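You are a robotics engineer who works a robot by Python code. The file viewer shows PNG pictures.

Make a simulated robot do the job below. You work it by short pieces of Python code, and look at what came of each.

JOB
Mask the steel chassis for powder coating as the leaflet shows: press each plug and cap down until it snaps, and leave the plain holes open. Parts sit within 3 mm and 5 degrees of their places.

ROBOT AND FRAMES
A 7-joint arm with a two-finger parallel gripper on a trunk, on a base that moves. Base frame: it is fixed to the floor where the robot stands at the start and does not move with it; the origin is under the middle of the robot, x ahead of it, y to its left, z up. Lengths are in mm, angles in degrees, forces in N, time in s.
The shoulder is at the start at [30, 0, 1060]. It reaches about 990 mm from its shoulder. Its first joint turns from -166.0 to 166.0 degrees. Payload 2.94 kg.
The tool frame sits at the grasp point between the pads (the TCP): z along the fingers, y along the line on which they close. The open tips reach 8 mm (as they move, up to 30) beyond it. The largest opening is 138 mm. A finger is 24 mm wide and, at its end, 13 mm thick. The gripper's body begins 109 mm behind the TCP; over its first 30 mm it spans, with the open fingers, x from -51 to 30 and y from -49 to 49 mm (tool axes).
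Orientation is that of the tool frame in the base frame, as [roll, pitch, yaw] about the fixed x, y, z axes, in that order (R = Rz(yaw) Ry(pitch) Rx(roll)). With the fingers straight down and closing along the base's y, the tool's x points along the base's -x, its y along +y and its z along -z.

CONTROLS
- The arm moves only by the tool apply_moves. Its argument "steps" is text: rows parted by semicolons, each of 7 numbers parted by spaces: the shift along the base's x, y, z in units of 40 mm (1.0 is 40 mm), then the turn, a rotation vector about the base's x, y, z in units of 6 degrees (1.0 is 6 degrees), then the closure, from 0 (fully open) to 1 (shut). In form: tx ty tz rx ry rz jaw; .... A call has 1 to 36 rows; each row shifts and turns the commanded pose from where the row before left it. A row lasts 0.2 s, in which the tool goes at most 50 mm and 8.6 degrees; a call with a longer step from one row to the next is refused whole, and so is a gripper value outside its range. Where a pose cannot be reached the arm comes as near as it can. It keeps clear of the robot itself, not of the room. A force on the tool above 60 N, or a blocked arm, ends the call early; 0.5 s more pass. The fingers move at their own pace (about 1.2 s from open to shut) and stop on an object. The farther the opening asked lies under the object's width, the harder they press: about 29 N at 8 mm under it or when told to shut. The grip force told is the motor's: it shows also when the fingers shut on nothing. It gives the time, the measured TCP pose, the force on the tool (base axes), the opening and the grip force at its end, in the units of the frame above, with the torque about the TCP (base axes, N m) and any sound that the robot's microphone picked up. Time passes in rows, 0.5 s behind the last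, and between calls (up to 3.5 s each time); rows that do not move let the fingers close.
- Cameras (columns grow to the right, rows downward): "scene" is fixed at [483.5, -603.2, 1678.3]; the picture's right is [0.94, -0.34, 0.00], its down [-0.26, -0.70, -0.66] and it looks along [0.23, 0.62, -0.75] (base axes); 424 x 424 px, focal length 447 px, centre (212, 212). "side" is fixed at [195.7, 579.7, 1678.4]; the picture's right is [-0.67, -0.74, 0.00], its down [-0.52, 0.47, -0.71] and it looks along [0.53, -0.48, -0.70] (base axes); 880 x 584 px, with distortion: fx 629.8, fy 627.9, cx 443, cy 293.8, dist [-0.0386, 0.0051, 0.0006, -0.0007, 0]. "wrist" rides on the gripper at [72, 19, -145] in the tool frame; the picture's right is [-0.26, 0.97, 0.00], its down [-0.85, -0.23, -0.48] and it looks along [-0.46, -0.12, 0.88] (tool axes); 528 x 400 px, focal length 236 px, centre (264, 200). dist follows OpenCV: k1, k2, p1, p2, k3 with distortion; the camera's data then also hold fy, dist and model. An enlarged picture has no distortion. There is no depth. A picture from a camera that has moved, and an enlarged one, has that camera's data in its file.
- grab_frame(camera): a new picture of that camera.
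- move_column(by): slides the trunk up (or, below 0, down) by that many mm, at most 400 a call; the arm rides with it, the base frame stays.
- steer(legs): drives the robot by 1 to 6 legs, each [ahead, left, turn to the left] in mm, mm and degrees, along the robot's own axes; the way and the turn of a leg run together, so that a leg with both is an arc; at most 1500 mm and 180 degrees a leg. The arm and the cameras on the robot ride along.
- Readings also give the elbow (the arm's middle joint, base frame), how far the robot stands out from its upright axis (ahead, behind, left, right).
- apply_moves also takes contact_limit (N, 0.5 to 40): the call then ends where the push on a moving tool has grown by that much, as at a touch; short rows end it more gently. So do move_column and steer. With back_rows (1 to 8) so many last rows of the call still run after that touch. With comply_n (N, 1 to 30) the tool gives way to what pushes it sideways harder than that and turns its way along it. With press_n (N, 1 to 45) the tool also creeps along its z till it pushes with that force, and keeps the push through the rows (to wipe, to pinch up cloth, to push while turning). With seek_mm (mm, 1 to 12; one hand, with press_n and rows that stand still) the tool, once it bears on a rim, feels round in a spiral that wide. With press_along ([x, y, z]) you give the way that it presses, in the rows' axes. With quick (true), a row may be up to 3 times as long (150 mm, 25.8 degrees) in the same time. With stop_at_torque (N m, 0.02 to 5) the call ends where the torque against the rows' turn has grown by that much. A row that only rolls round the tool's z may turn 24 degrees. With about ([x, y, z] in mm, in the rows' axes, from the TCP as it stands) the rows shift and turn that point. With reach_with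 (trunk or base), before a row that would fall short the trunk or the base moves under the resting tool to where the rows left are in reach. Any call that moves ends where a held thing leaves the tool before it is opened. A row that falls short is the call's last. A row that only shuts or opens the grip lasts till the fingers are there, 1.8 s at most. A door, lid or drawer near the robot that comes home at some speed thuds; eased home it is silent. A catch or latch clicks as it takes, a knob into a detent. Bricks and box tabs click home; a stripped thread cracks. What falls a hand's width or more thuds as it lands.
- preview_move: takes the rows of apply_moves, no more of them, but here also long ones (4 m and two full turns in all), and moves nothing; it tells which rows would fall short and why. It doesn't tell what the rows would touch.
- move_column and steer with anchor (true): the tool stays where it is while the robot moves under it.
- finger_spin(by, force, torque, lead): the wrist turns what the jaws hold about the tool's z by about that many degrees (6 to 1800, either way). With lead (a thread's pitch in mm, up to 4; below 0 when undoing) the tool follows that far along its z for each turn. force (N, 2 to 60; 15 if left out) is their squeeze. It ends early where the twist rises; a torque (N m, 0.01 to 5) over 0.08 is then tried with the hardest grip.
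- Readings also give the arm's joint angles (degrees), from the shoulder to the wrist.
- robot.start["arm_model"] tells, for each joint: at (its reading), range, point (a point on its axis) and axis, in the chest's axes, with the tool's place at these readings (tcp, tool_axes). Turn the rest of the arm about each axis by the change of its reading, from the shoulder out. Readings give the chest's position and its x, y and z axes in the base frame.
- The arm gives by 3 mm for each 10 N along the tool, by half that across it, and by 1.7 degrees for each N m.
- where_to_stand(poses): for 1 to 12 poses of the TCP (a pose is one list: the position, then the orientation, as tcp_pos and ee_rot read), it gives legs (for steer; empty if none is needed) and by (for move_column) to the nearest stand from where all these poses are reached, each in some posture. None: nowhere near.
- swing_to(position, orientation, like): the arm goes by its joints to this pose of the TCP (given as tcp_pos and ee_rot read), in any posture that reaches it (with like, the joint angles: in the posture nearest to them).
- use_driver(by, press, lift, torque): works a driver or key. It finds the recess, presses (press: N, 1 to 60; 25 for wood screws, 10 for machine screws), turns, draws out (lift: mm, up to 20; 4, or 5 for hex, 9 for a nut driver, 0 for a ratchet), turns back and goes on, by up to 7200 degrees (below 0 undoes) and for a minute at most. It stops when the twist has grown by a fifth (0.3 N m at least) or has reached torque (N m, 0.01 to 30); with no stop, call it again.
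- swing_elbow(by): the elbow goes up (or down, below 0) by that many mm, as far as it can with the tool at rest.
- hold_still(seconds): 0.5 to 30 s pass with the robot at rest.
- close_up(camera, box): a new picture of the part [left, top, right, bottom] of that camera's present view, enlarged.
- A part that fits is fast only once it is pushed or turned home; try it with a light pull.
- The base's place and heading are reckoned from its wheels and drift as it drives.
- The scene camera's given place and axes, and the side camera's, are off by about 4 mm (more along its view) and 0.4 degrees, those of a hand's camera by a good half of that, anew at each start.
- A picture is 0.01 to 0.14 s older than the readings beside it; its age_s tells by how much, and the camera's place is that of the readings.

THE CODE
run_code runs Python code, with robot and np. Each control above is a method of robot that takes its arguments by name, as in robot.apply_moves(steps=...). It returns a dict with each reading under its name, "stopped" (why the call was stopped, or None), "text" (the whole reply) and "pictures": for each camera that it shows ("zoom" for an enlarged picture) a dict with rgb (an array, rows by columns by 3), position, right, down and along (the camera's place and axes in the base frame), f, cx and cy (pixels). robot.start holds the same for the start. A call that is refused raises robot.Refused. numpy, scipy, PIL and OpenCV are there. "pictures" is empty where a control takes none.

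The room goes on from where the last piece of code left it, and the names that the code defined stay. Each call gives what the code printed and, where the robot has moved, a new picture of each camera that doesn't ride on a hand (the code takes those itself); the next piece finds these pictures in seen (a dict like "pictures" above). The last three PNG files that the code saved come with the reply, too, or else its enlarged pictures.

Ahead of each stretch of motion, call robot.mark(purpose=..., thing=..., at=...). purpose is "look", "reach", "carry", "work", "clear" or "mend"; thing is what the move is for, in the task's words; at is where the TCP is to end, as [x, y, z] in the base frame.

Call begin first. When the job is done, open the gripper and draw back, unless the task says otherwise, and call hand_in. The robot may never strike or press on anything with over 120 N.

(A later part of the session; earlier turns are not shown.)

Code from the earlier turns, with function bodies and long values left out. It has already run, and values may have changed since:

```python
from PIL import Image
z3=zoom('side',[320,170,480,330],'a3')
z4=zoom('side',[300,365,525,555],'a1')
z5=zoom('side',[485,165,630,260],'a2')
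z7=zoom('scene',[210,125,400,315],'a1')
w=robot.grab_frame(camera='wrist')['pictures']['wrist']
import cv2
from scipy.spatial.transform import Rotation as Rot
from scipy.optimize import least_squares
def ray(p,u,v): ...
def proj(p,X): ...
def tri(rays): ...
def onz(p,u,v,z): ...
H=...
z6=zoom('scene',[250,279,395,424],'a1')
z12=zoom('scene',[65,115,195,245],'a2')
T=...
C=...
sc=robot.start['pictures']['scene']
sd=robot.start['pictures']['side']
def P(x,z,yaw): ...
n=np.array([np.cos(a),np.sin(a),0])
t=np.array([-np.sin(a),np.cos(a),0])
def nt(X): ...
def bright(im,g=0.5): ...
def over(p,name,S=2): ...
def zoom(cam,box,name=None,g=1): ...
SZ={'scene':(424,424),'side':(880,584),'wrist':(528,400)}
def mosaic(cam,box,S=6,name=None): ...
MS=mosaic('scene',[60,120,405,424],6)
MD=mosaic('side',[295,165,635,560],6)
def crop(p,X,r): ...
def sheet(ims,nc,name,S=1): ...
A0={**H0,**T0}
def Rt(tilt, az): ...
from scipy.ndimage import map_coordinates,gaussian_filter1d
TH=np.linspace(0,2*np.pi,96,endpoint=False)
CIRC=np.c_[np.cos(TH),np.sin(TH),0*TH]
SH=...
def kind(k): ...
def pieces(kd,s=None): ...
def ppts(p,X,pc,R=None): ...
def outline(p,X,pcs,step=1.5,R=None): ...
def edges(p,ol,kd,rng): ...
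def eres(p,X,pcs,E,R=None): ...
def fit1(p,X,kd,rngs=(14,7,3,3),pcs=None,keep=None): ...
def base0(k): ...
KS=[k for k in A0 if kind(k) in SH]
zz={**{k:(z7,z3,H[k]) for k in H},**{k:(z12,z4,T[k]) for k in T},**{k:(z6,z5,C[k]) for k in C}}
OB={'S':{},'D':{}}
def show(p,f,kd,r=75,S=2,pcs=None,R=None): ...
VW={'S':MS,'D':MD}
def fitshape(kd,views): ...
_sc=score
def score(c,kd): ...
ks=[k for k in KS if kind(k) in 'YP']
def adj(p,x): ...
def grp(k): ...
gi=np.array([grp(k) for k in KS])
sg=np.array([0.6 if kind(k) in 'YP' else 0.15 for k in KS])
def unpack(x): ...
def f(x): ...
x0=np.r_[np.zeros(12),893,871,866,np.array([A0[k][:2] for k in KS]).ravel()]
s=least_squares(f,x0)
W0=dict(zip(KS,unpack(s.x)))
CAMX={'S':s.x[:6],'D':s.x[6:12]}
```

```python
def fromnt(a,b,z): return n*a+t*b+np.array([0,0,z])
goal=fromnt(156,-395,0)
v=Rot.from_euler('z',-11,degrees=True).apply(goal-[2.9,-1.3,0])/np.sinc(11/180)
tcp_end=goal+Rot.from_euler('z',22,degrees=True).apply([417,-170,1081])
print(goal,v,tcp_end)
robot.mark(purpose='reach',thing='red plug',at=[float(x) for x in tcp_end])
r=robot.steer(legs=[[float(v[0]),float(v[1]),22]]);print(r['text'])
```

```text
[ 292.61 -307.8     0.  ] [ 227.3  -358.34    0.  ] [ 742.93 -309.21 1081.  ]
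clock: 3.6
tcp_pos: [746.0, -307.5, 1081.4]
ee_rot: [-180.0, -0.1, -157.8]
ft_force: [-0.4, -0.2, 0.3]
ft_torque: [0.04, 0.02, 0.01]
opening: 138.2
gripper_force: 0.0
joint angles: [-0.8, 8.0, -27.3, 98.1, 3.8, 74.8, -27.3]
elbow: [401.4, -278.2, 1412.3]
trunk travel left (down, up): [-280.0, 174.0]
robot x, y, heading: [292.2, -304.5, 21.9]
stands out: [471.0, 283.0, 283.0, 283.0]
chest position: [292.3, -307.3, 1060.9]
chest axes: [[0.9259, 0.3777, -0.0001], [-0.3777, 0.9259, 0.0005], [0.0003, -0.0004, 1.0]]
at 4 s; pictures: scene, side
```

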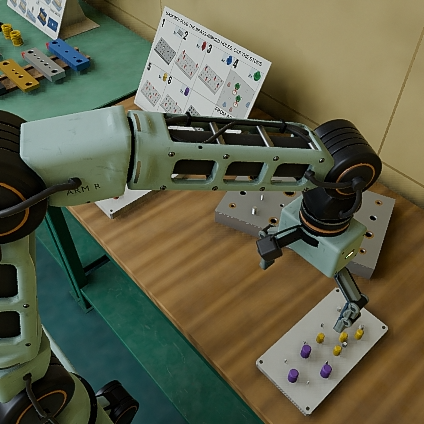

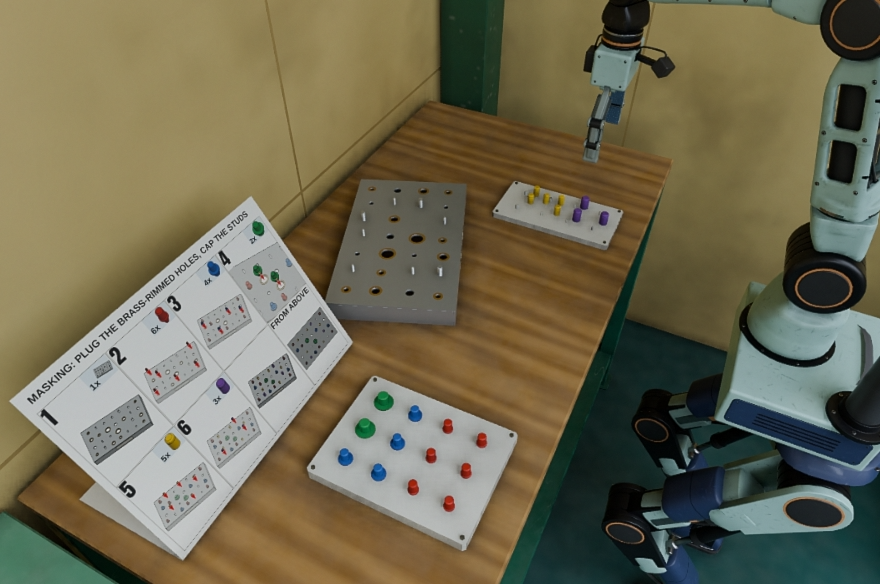

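```python
ST={}
def upd(r):
    ST['p']=np.array(r['tcp_pos'],float);ST['R']=Rot.from_euler('xyz',r['ee_rot'],degrees=True);ST['r']=r;return r
def brief(r,tag=''):
    extra=[l for l in r['text'].split('\n') if l.split(':')[0] not in ('clock','tcp_pos','ee_rot','ft_force','ft_torque','opening','gripper_force','joint angles','elbow','trunk travel left (down, up)','robot x, y, heading','stands out','chest position','chest axes')]
    print(tag,'t',r['clock'],'tcp',r['tcp_pos'],'rot',r['ee_rot'],'F',r['ft_force'],'op',r['opening'],'g',r['gripper_force'],'el',r['joint angles'][3],'chest',r['chest position'],extra)
def L(x): return [float(v) for v in x]
def J(op): return float(np.clip(1-op/138,0,1))
def rounded(wps,rad):
    wps=[np.array(w_,float) for w_ in wps];out=[wps[0]]
    for i in range(1,len(wps)-1):
        a_,b_,c_=wps[i-1],wps[i],wps[i+1];la,lc=np.linalg.norm(a_-b_),np.linalg.norm(c_-b_)
        rr=rad[i-1] if np.ndim(rad) else rad
        ra,rc=(rr,rr) if np.ndim(rr)==0 else rr
        A=b_+(a_-b_)*min(ra/max(la,1e-6),0.5 if i>1 else 1);C_=b_+(c_-b_)*min(rc/max(lc,1e-6),0.5 if i<len(wps)-2 else 1)
        out+=[(1-s)**2*A+2*s*(1-s)*b_+s*s*C_ for s in np.linspace(0,1,12)]
    return np.array(out+[wps[-1]])
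def plan(wps,R0,R1,j0,j1,vmax=42,acc=11,rad=25,rspan=(0,1),jspan=(0,1)):
    Pp=rounded(wps,rad);c=np.r_[0,np.cumsum(np.linalg.norm(np.diff(Pp,axis=0),axis=1))];Lt=c[-1]
    rv=(R1*R0.inv()).as_rotvec(degrees=True)
    s=np.linspace(0,Lt,2001);sm=(s[1:]+s[:-1])/2
    v=np.minimum(vmax,np.sqrt(2*acc*np.minimum(sm,Lt-sm))+1e-9);tt=np.r_[0,np.cumsum(np.diff(s)/v)]
    N=max(1,int(np.ceil(tt[-1])))
    while True:
        ss=np.interp(np.linspace(0,tt[-1],N+1),tt,s);fr=ss/Lt
        fr_r=np.clip((fr-rspan[0])/(rspan[1]-rspan[0]),0,1)
        if np.diff(fr_r).max()*np.linalg.norm(rv)<7.5: break
        N+=1
    Q=np.stack([np.interp(ss,c,Pp[:,i]) for i in range(3)],1)
    fj=np.clip((fr-jspan[0])/(jspan[1]-jspan[0]),0,1)
    return np.c_[np.diff(Q,axis=0)/40,np.outer(np.diff(fr_r),rv)/6,j0+(j1-j0)*fj[1:]]
def txt(rows): return '; '.join(' '.join('%.4f'%x for x in r) for r in rows)
def run(rows,tag='',**kw):
    rows=np.array(rows,float).reshape(-1,7)
    r=upd(robot.apply_moves(steps=txt(rows),**kw));ST['j']=rows[-1,6];brief(r,tag);return r
robot.mark(purpose='reach',thing='red plug',at=L(fromnt(555,-9,905)))
r=upd(robot.move_column(by=105,anchor=True));brief(r)
RT=Rt(30,22)
g=fromnt(600,-300,1020)
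rows=plan([ST['p'],g],ST['R'],RT,0,J(60));print(len(rows),robot.preview_move(steps=txt(rows))['text'])
r=run(rows);print(g,RT.as_euler('xyz',degrees=True));print(r['text'],r['pictures'].keys())
w1=robot.grab_frame(camera='wrist')['pictures']['wrist'];Image.fromarray(w1['rgb']).resize((1056,800)).save('a1.png')
```

```text
t 5.6 tcp [745.4, -307.4, 1079.1] rot [-180.0, -0.1, -157.8] F [0.2, 0.7, 0.0] op 138.2 g 0.0 el 109.6 chest [290.8, -306.0, 1165.0] []
11 every row is in reach
 t 8.2 tcp [669.4, -52.2, 1021.7] rot [179.8, 30.1, -158.2] F [0.7, -0.4, -0.4] op 61.2 g 0.0 el 139.9 chest [290.7, -306.0, 1164.5] ["joints allow a turn about the tool's z of: [220.0, -240.0]"]
[ 668.69  -53.39 1020.  ] [ 180.   30. -158.]
clock: 8.2
tcp_pos: [669.4, -52.2, 1021.7]
ee_rot: [179.8, 30.1, -158.2]
ft_force: [0.7, -0.4, -0.4]
ft_torque: [0.0, 0.01, -0.01]
opening: 61.2
gripper_force: 0.0
joint angles: [-34.8, 4.5, -16.8, 139.9, -48.5, 10.5, 64.6]
elbow: [362.2, -249.5, 1519.6]
joints allow a turn about the tool's z of: [220.0, -240.0]
trunk travel left (down, up): [-385.0, 69.0]
robot x, y, heading: [292.1, -304.4, 21.9]
stands out: [470.0, 283.0, 283.0, 283.0]
chest position: [290.7, -306.0, 1164.5]
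chest axes: [[0.926, 0.3776, 0.0], [-0.3776, 0.926, 0.0], [0.0, 0.0, 1.0]] dict_keys([])
at 8 s; pictures: scene, side, a1.png
```

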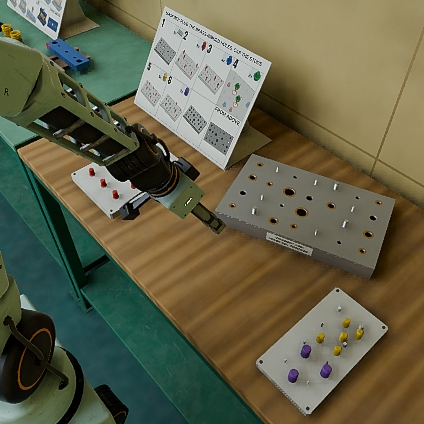

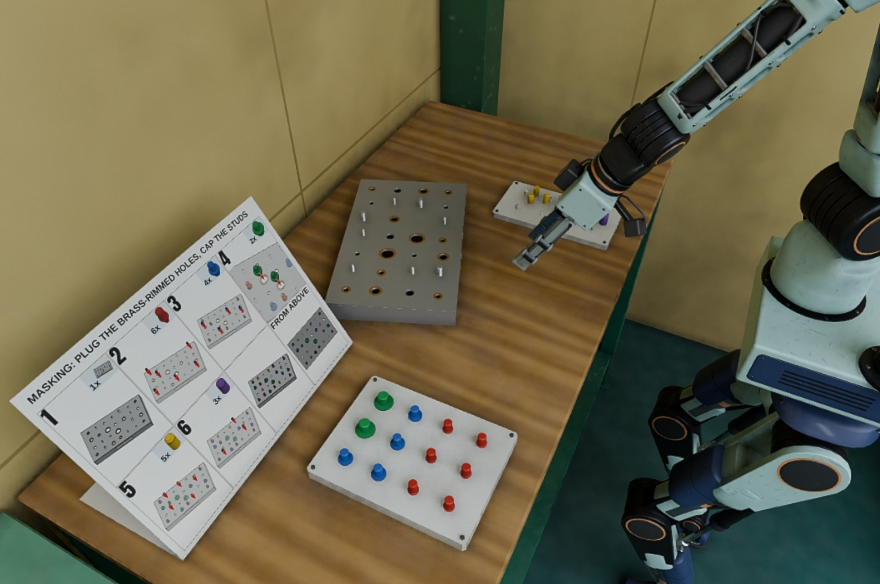

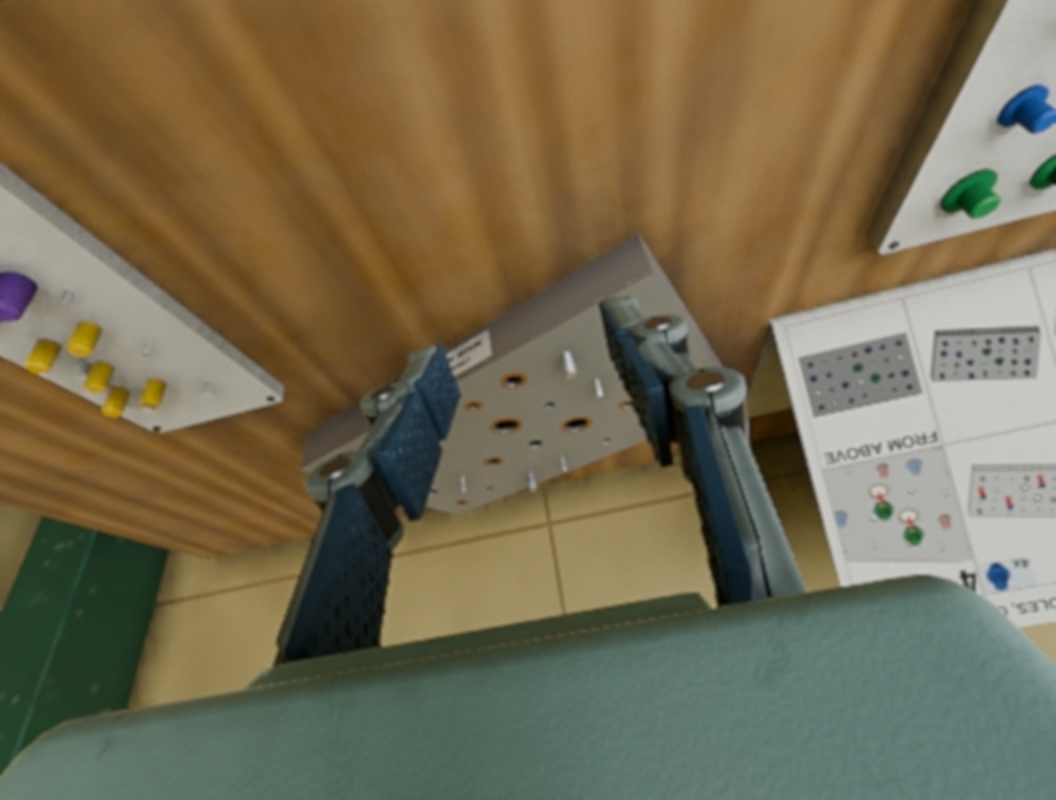

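```python
M1=mosaic('wrist',[0,30,528,290],4)
Image.fromarray(M1['rgb']).save('m1.png')
def inview(p,X,m=20):
    u,v=proj(p,X);h,w_=p['rgb'].shape[:2]
    return (X-p['position'])@p['along']>30 and m<u<w_-m and m<v<h-m
im=M1['rgb'].copy()
for k in KS:
    if inview(M1,W0[k]):
        for q in outline(M1,W0[k],pieces(kind(k)),4): cv2.circle(im,(int(q[0]),int(q[1])),1,(255,255,255),-1)
Image.fromarray(im).save('a1.png')
def fixzoom(cam,X,S=6,name=None,g=1):
    p=sc if cam=='scene' else sd;W,Hh=SZ[cam];u,v=proj(adj(p,CAMX['S' if cam=='scene' else 'D']),X)
    l=np.clip(u-W/S/2,0,W-W/S-1e-6);tp=np.clip(v-Hh/S/2,0,Hh-Hh/S-1e-6)
    q=zoom(cam,[l,tp,l+W/S,tp+Hh/S],name,g);q['cx']-=.5;q['cy']-=.5
    return q
tipg=ST['p']+ST['R'].apply([0,0,10])
FS1=fixzoom('scene',tipg);FD1=fixzoom('side',tipg);POSE1=(ST['p'].copy(),ST['R'])
Image.fromarray(bright(FS1['rgb'],.6)).resize((1272,1272),Image.BICUBIC).save('a2.png')
Image.fromarray(bright(FD1['rgb'][90:490,240:640],.6)).resize((1200,1200),Image.BICUBIC).save('a3.png')
```

```text
at 8 s; pictures: a2.png, a3.png
```

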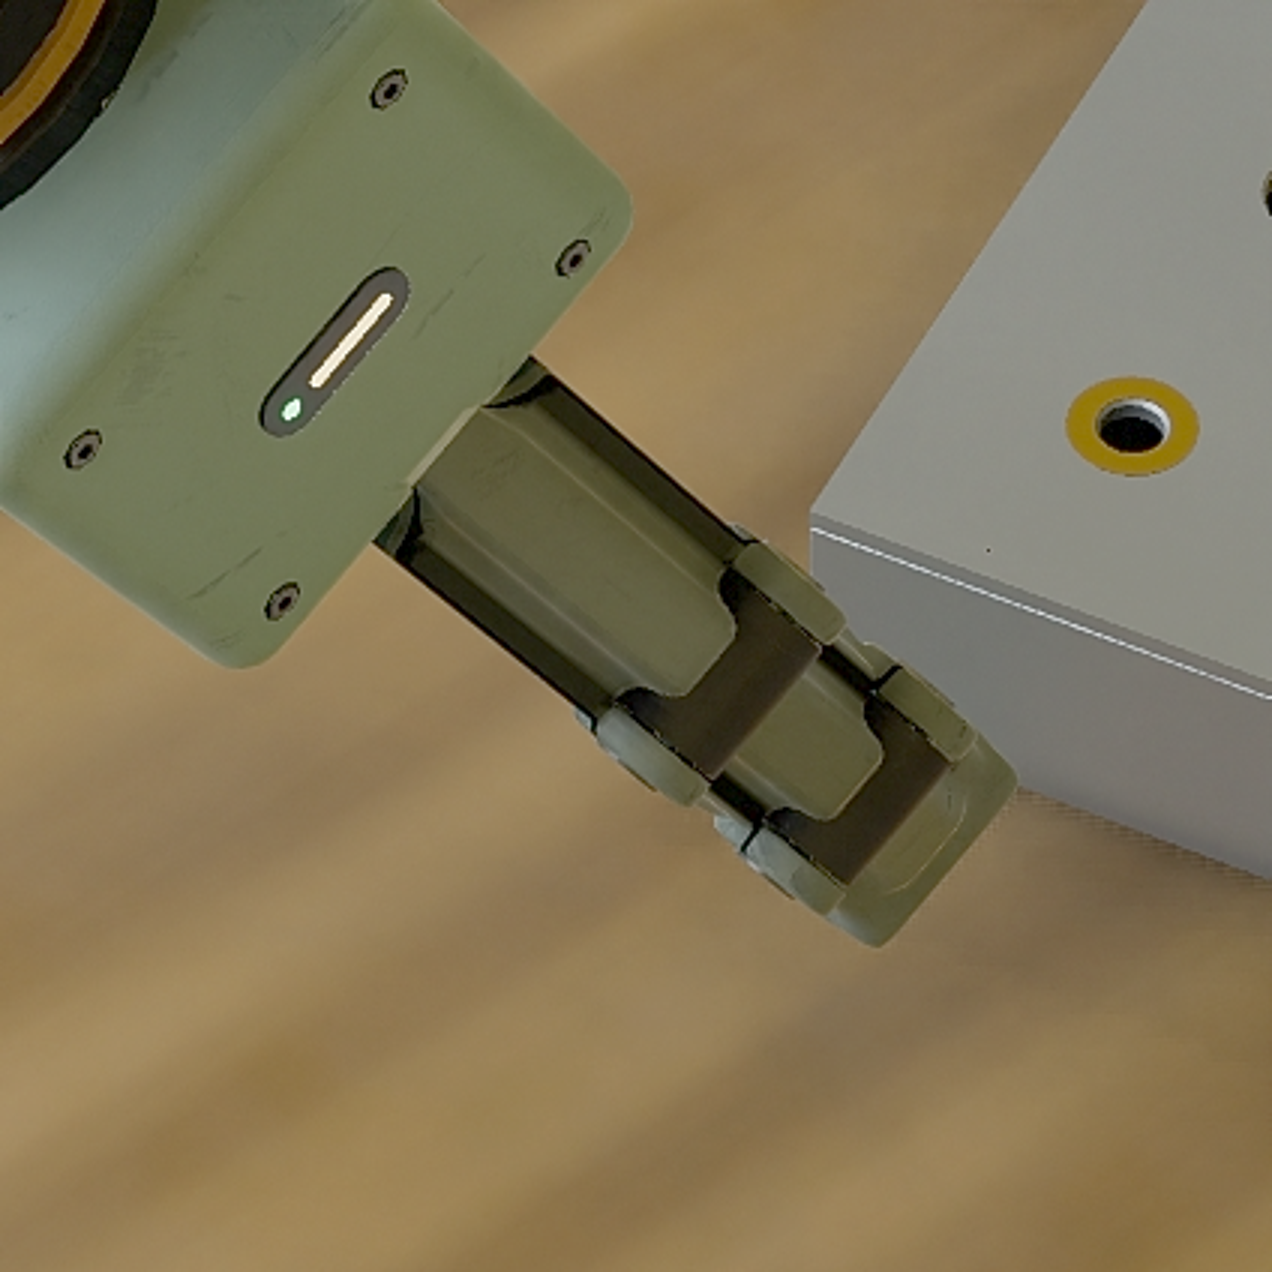

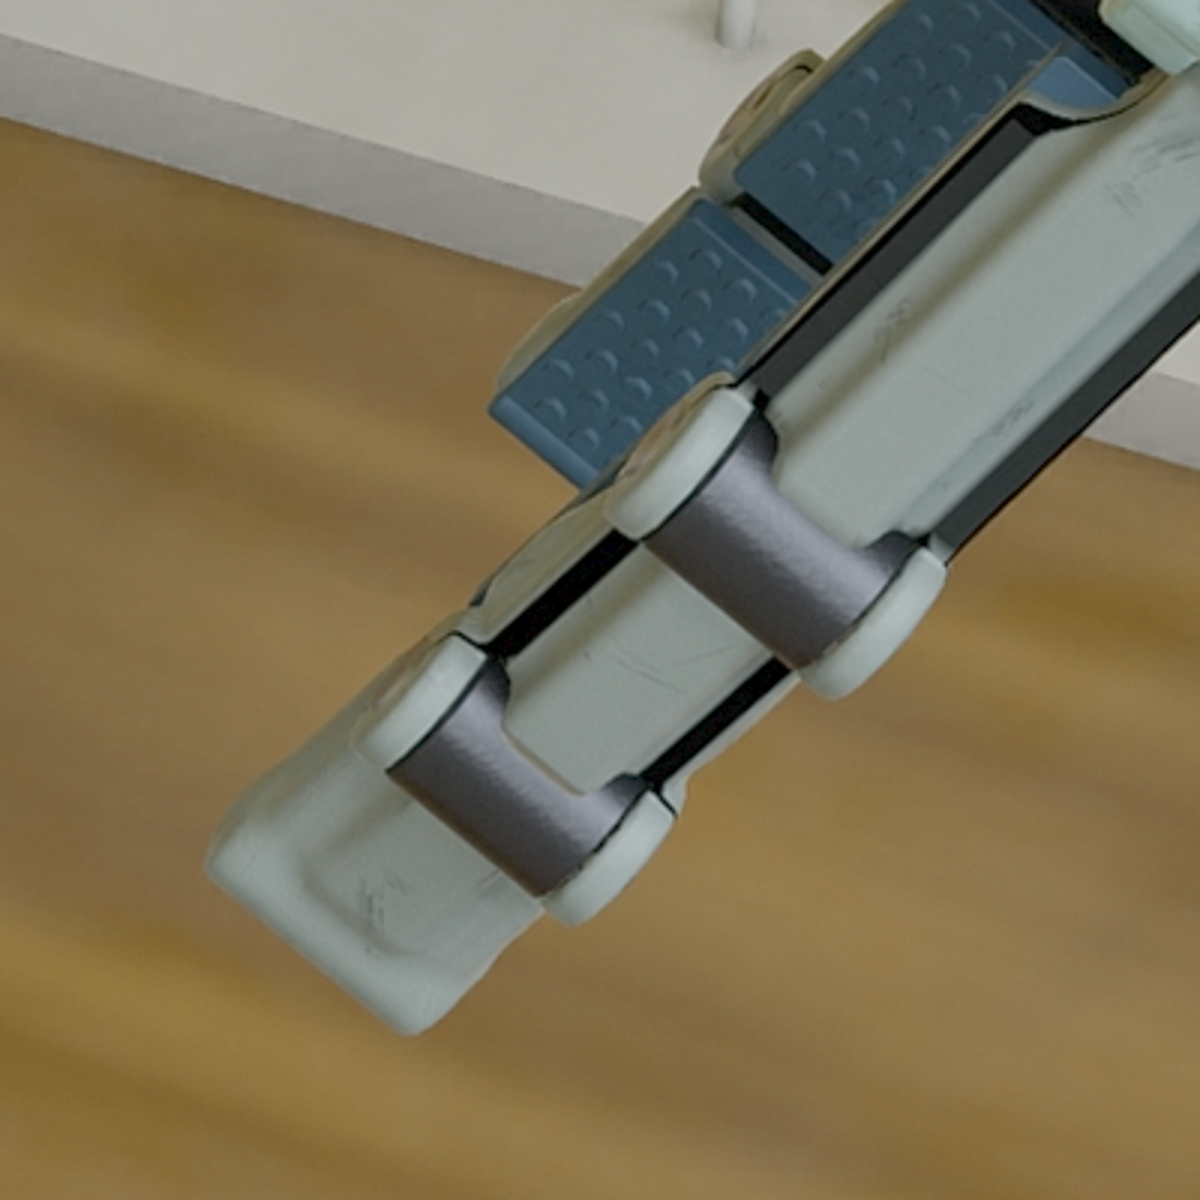

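View /workdir/runs/start0/a1.png

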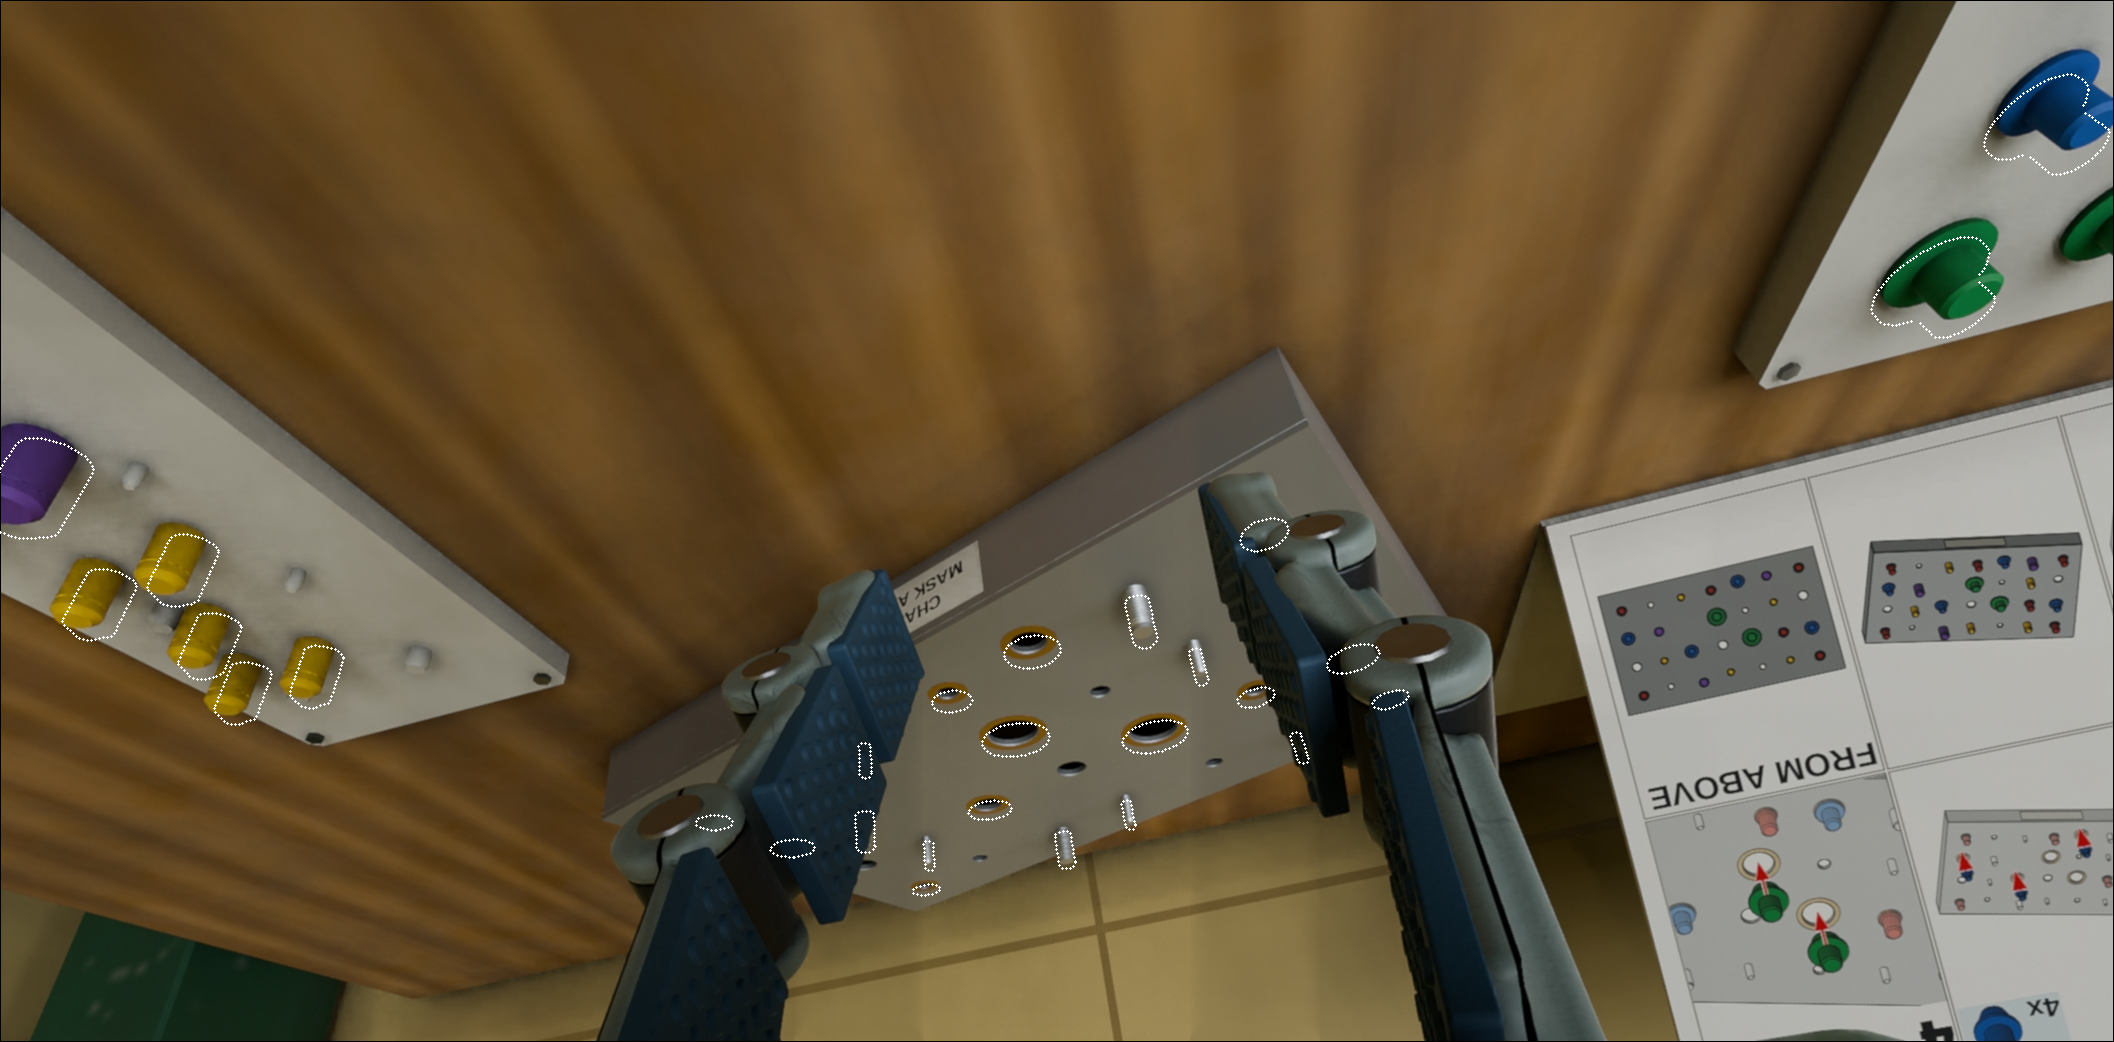

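```python
SC=55/54.763;c0=np.array([800,0,885.])
W={k:c0+SC*(v-c0) for k,v in W0.items()}
for m in 'SD':
    pos=VW[m]['position']+CAMX[m][:3];CAMX[m]=np.r_[c0+SC*(pos-c0)-VW[m]['position'],CAMX[m][3:]]
SH.update(r=[8.95],b=[11.95],g=[16.45],R=[6.5,19.5,8,2.6,1.0],B=[6.5,19.5,11,2.6,1.0],G=[8.4,19.5,15.5,2.6,1.0],CY=[6.45,23.3,3.5],CP=[8.47,27.4,3.5])
def pnp(p,items,x0=np.zeros(6),rngs=(8,4,3),prior=None,verbose=True):
    # items: {name:(X,kind)}
    x=np.array(x0,float)
    for rng in rngs:
        q=adj(p,x);Es={}
        for k,(X,kd) in items.items():
            if not inview(q,X,-20): continue
            ol=outline(q,X,pieces(kd),3);E=edges(q,ol,kd,rng)
            if len(E)>0.3*len(ol): Es[k]=(X,pieces(kd),E)
        def f(x):
            q=adj(p,x);return np.concatenate([eres(q,*v) for v in Es.values()]+([(x-x0)/prior] if prior is not None else []))
        s=least_squares(f,x,loss='cauchy',f_scale=max(rng/4,.7));x=s.x
    q=adj(p,x)
    if verbose: print('pnp',x,{k:(len(v[2]),round(float(np.median(np.abs(eres(q,*v)))),2)) for k,v in Es.items()})
    return x
man={'B2':(14,-25),'G1':(8,-18),'CY0':(-14,-11),'CY3':(-10,-8),'b1':(-3,-7),'g0':(0,-5)}
x=least_squares(lambda x:np.concatenate([proj(adj(M1,x),W[k])-proj(M1,W0[k])-d for k,d in man.items()]),np.zeros(6)).x;print(x)
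X1=pnp(M1,{k:(W[k],kind(k)) for k in ['B2','G1','G0','CY0','CY1','CY2','CY3','CY4','CP1','b1','r3','g0','g1','b2','r5','r2']},x)
print('cam in tool',ST['R'].inv().apply(M1['position']-ST['p']))
MF1=mosaic('wrist',[145,135,385,265],6)
Image.fromarray(bright(MF1['rgb'],.6)).save('a1.png');print(MF1['rgb'].shape)
```

```text
[ 5.09  2.67  2.77 -0.09  0.26 -0.15]
pnp [ 3.86  3.68  2.93 -0.14  0.05 -0.22] {'B2': (104, 0.28), 'G1': (122, 0.49), 'G0': (44, 0.19), 'CY0': (76, 0.43), 'CY1': (75, 0.34), 'CY2': (69, 0.49), 'CY3': (63, 0.36), 'CY4': (64, 0.37), 'CP1': (66, 0.2), 'b1': (49, 0.34), 'r3': (34, 0.29), 'g0': (48, 0.25), 'g1': (54, 0.24), 'b2': (30, 0.33), 'r5': (16, 0.37), 'r2': (25, 0.25)}
cam in tool [  71.42   19.58 -146.29]
(782, 1442, 3)
at 8 s; pictures: a1.png
```

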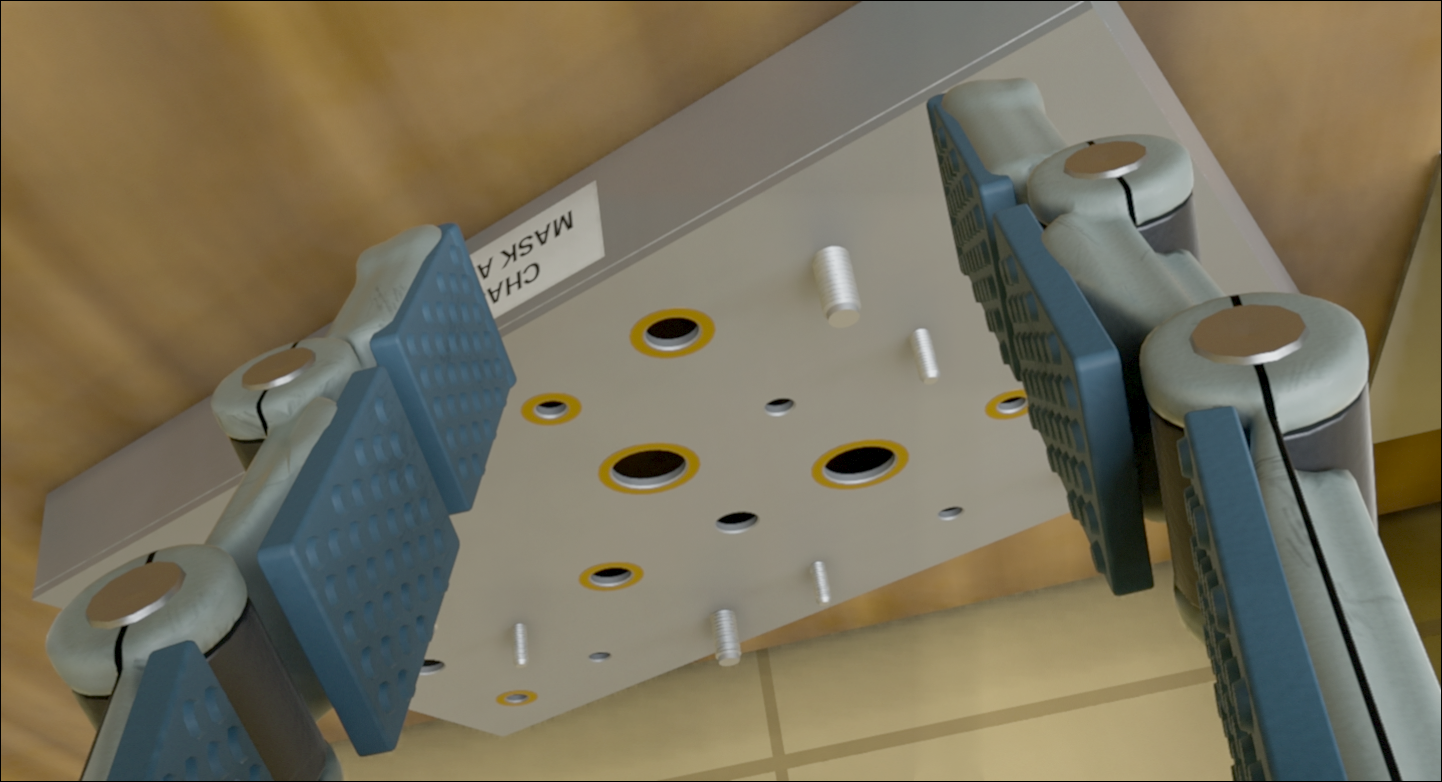

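```python
r=robot.grab_frame(camera='wrist');print(r['text'],r.keys(),r['pictures']['wrist']['position'],M1['position'],MF1['position'])
def camR(p): return np.array([p['right'],p['down'],p['along']]).T
CR=Rot.from_euler('xyz',robot.start['ee_rot'],degrees=True).inv().as_matrix()@camR(w);print(CR*100)
print(ST['R'].inv().as_matrix()@camR(M1)*100)
al=np.array([-0.4596,-0.1245,0.8793]);al/=np.linalg.norm(al);rt=np.array([al[1],-al[0],0]);rt/=np.linalg.norm(rt)
CR=np.array([rt,np.cross(al,rt),al]).T;CP_=np.array([71.6,19.4,-145]);print(CR*100)
def hand(q):
    R=camR(q)@CR.T;return q['position']-R@CP_,R
def intool(p):
    q=dict(p);q['position']=CP_;q['right'],q['down'],q['along']=CR.T;return q
q=adj(MF1,X1);hp,hR=hand(q);print(hp,Rot.from_matrix(hR).as_euler('xyz',degrees=True),ST['p'])
D1=adj(FD1,CAMX['D']);S1=adj(FS1,CAMX['S'])
for a_,b_ in [((516,381),(490,411)),((470,508),(698,203))]:
    X,e=tri([ray(q,*a_),ray(D1,b_[0]/3+239.5,b_[1]/3+89.5)]);print(hR.T@(X-hp),e)
qt=intool(MF1)
def onax(p,u,v,ax,val):
    o,d=ray(p,u,v);return o+d*(val-o[ax])/d[ax]
for xx in [10,12,14]:
    print(xx,[onax(qt,*uv,0,xx) for uv in [(458,224),(927,101),(396,337),(983,181)]])
    print('   pins',[onax(qt,*uv,0,xx+1.5) for uv in [(278,367),(1105,158),(134,592),(1248,331)]])
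```

```text
taken dict_keys(['stopped', 'text', 'taken', 'pictures']) [ 536.8  -84.7 1112.5] [ 536.8  -84.7 1112.5] [ 536.8  -84.7 1112.5]
[[-26.31 -84.84 -45.94]
 [ 96.47 -23.13 -12.55]
 [  0.02 -47.62  87.93]]
[[-26.22 -84.86 -45.96]
 [ 96.5  -23.09 -12.43]
 [ -0.07 -47.6   87.95]]
[[-26.15 -84.88 -45.96]
 [ 96.52 -22.99 -12.45]
 [  0.   -47.62  87.93]]
[ 672.76  -49.23 1025.62] [ 179.86   30.   -158.41] [ 669.4  -52.2 1021.7]
[ -9.1  -30.49  25.77] [np.float64(0.06835148404943067), np.float64(0.06835148404947936)]
[ -8.74 -32.1   -7.18] [np.float64(0.8379042338319884), np.float64(0.8379042338320638)]
10 [array([ 10.  , -34.19,  39.23]), array([10.  , 32.08, 39.77]), array([ 10.  , -36.13,   4.84]), array([10.  , 34.19,  7.44])]
   pins [array([ 11.5 , -49.36,   1.05]), array([11.5, 46.8,  1.6]), array([ 11.5 , -50.73, -41.91]), array([ 11.5 ,  47.95, -41.53])]
12 [array([ 12.  , -32.45,  33.25]), array([12.  , 31.67, 33.77]), array([ 12.  , -34.33,  -0.03]), array([12.  , 33.71,  2.49])]
   pins [array([ 13.5 , -47.08,  -3.81]), array([13.5 , 45.89, -3.27]), array([ 13.5 , -48.4 , -45.34]), array([ 13.5 ,  47.  , -44.97])]
14 [array([ 14.  , -30.71,  27.27]), array([14.  , 31.26, 27.77]), array([ 14.  , -32.53,  -4.89]), array([14.  , 33.23, -2.46])]
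   pins [array([ 15.5 , -44.79,  -8.67]), array([15.5 , 44.97, -8.15]), array([ 15.5 , -46.07, -48.77]), array([ 15.5 ,  46.05, -48.42])]
at 8 s; pictures: none, as the robot has not moved
```

```python
LOG=[]
def logit(q,tag):
    hp,hR=hand(q);dr=(Rot.from_matrix(hR)*ST['R'].inv()).as_rotvec(degrees=True)
    LOG.append(dict(tag=tag,hp=hp,hR=hR,p=ST['p'].copy(),R=ST['R'],off=hp-ST['p'],dr=dr));ST['hp'],ST['hR']=hp,hR
    print('  hand',hp,Rot.from_matrix(hR).as_euler('xyz',degrees=True),'off',hp-ST['p'],'dr',dr)
logit(adj(MF1,X1),'look1')
dn=np.array([.5,0,.866]);fw=np.array([-.866,0,.5]);UP=np.array([0,0,1.])
CN=np.array([14.7,0.4,29.5])
def Gp(u=5,hc=4.3): return CN+u*fw+hc*dn
tgt=W['R2']-RT.apply(Gp())+UP*28
g=tgt-LOG[-1]['off']
robot.mark(purpose='reach',thing='red plug',at=L(g-UP*28))
rows=plan([ST['p'],g+UP*30,g],Rot.from_matrix(ST['hR']),RT,J(60),J(26),jspan=(0,.6));print(len(rows),robot.preview_move(steps=txt(rows))['text'])
r=run(rows);print(g,tgt)
M2=mosaic('wrist',[130,90,480,290],4)
x0=np.r_[X1[:3],X1[3:]]
def overlay(p,x,items,name,g=.7,extra=[]):
    im=bright(p['rgb'],g);q=adj(p,x)
    for k,(X,kd) in items.items():
        if inview(q,X):
            for o in outline(q,X,pieces(kd),5): cv2.circle(im,(int(round(o[0])),int(round(o[1]))),1,(255,255,255),-1)
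    for pts_ in extra:
        for o in pts_: cv2.circle(im,(int(round(o[0])),int(round(o[1]))),1,(0,255,255),-1)
    if name: Image.fromarray(im).save(name+'.png')
    return im
IT={k:(W[k],kind(k)) for k in KS}
overlay(M2,x0,IT,'a1');
```

```text
hand [ 672.76  -49.23 1025.62] [ 179.86   30.   -158.41] off [3.36 2.97 3.92] dr [-0.09  0.07 -0.24]
12 every row is in reach
 t 11.0 tcp [515.9, 197.1, 934.8] rot [179.7, 30.1, -157.9] F [0.8, 0.4, -1.1] op 25.8 g 0.1 el 113.5 chest [290.7, -306.0, 1164.5] ["joints allow a turn about the tool's z of: [150.0, -290.0]"]
[516.2  198.7  934.98] [519.55 201.67 938.9 ]
at 11 s; pictures: scene, side, a1.png
```

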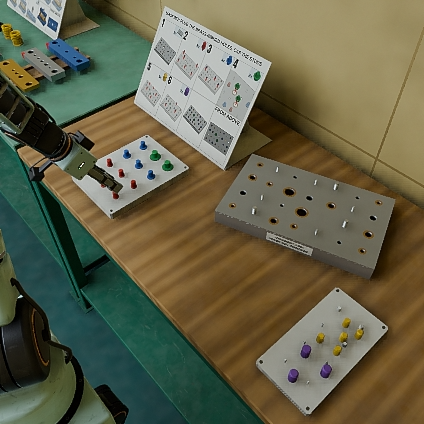

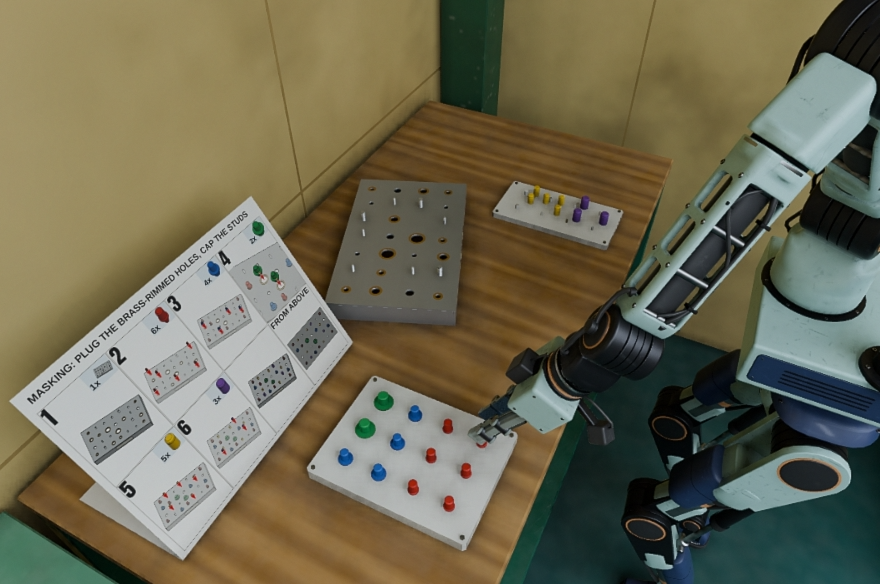

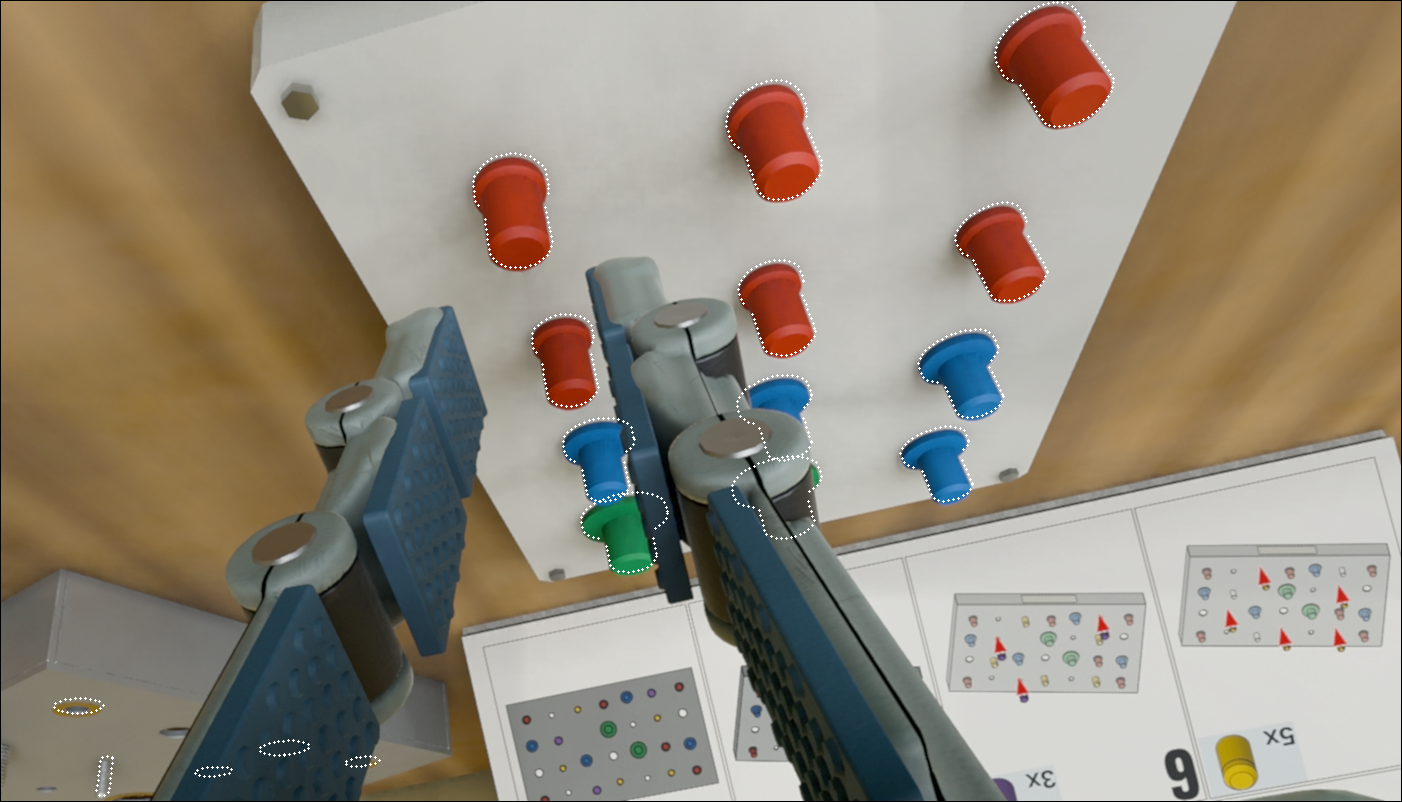

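```python
X2=pnp(M2,{k:IT[k] for k in ['R0','R1','R2','R3','R4','R5','B0','B3','r0']},x0)
logit(adj(M2,X2),'R2hover')
MF2=mosaic('wrist',[205,140,335,235],6)
Image.fromarray(bright(MF2['rgb'],.6)).resize((MF2['rgb'].shape[1]*2,MF2['rgb'].shape[0]*2),Image.BICUBIC).save('a1.png')
FD2=fixzoom('side',W['R2']+UP*25);FS2=fixzoom('scene',W['R2']+UP*25)
def padov(p,hp,hR,op,name,S=3,box=None):
    im=cv2.resize(bright(p['rgb'],.6),None,fx=S,fy=S,interpolation=cv2.INTER_CUBIC)
    for sy in(-1,1):
        Q=np.array([[CN[0],0,CN[2]],[CN[0]-24,0,CN[2]],[CN[0]-24,0,CN[2]-33],[CN[0],0,CN[2]-33]])+[0,CN[1]+sy*op/2,0]
        uv=(proj(p,hp+Q@hR.T)+.5)*S-.5
        cv2.polylines(im,[np.round(uv).astype(np.int32)],True,(255,255,0),1)
    if box: im=im[box[1]*S:box[3]*S,box[0]*S:box[2]*S]
    Image.fromarray(im).save(name+'.png')
padov(adj(FD2,CAMX['D']),ST['hp'],ST['hR'],25.8,'a2',3,[240,90,640,490])
padov(adj(FS2,CAMX['S']),ST['hp'],ST['hR'],25.8,'a3')
padov(adj(MF2,X2),ST['hp'],ST['hR'],25.8,'a1',2)
```

```text
pnp [ 3.91  3.93  2.95 -0.14  0.26 -0.21] {'R0': (110, 0.24), 'R1': (109, 0.5), 'R2': (102, 0.41), 'R3': (93, 0.49), 'R4': (87, 0.52), 'R5': (83, 0.36), 'B0': (91, 0.44), 'B3': (78, 0.55), 'r0': (34, 0.32)}
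  hand [519.45 201.01 938.92] [ 179.87   29.86 -158.11] off [3.55 3.91 4.12] dr [-0.22  0.17 -0.3 ]
at 11 s; pictures: a2.png, a3.png, a1.png
```

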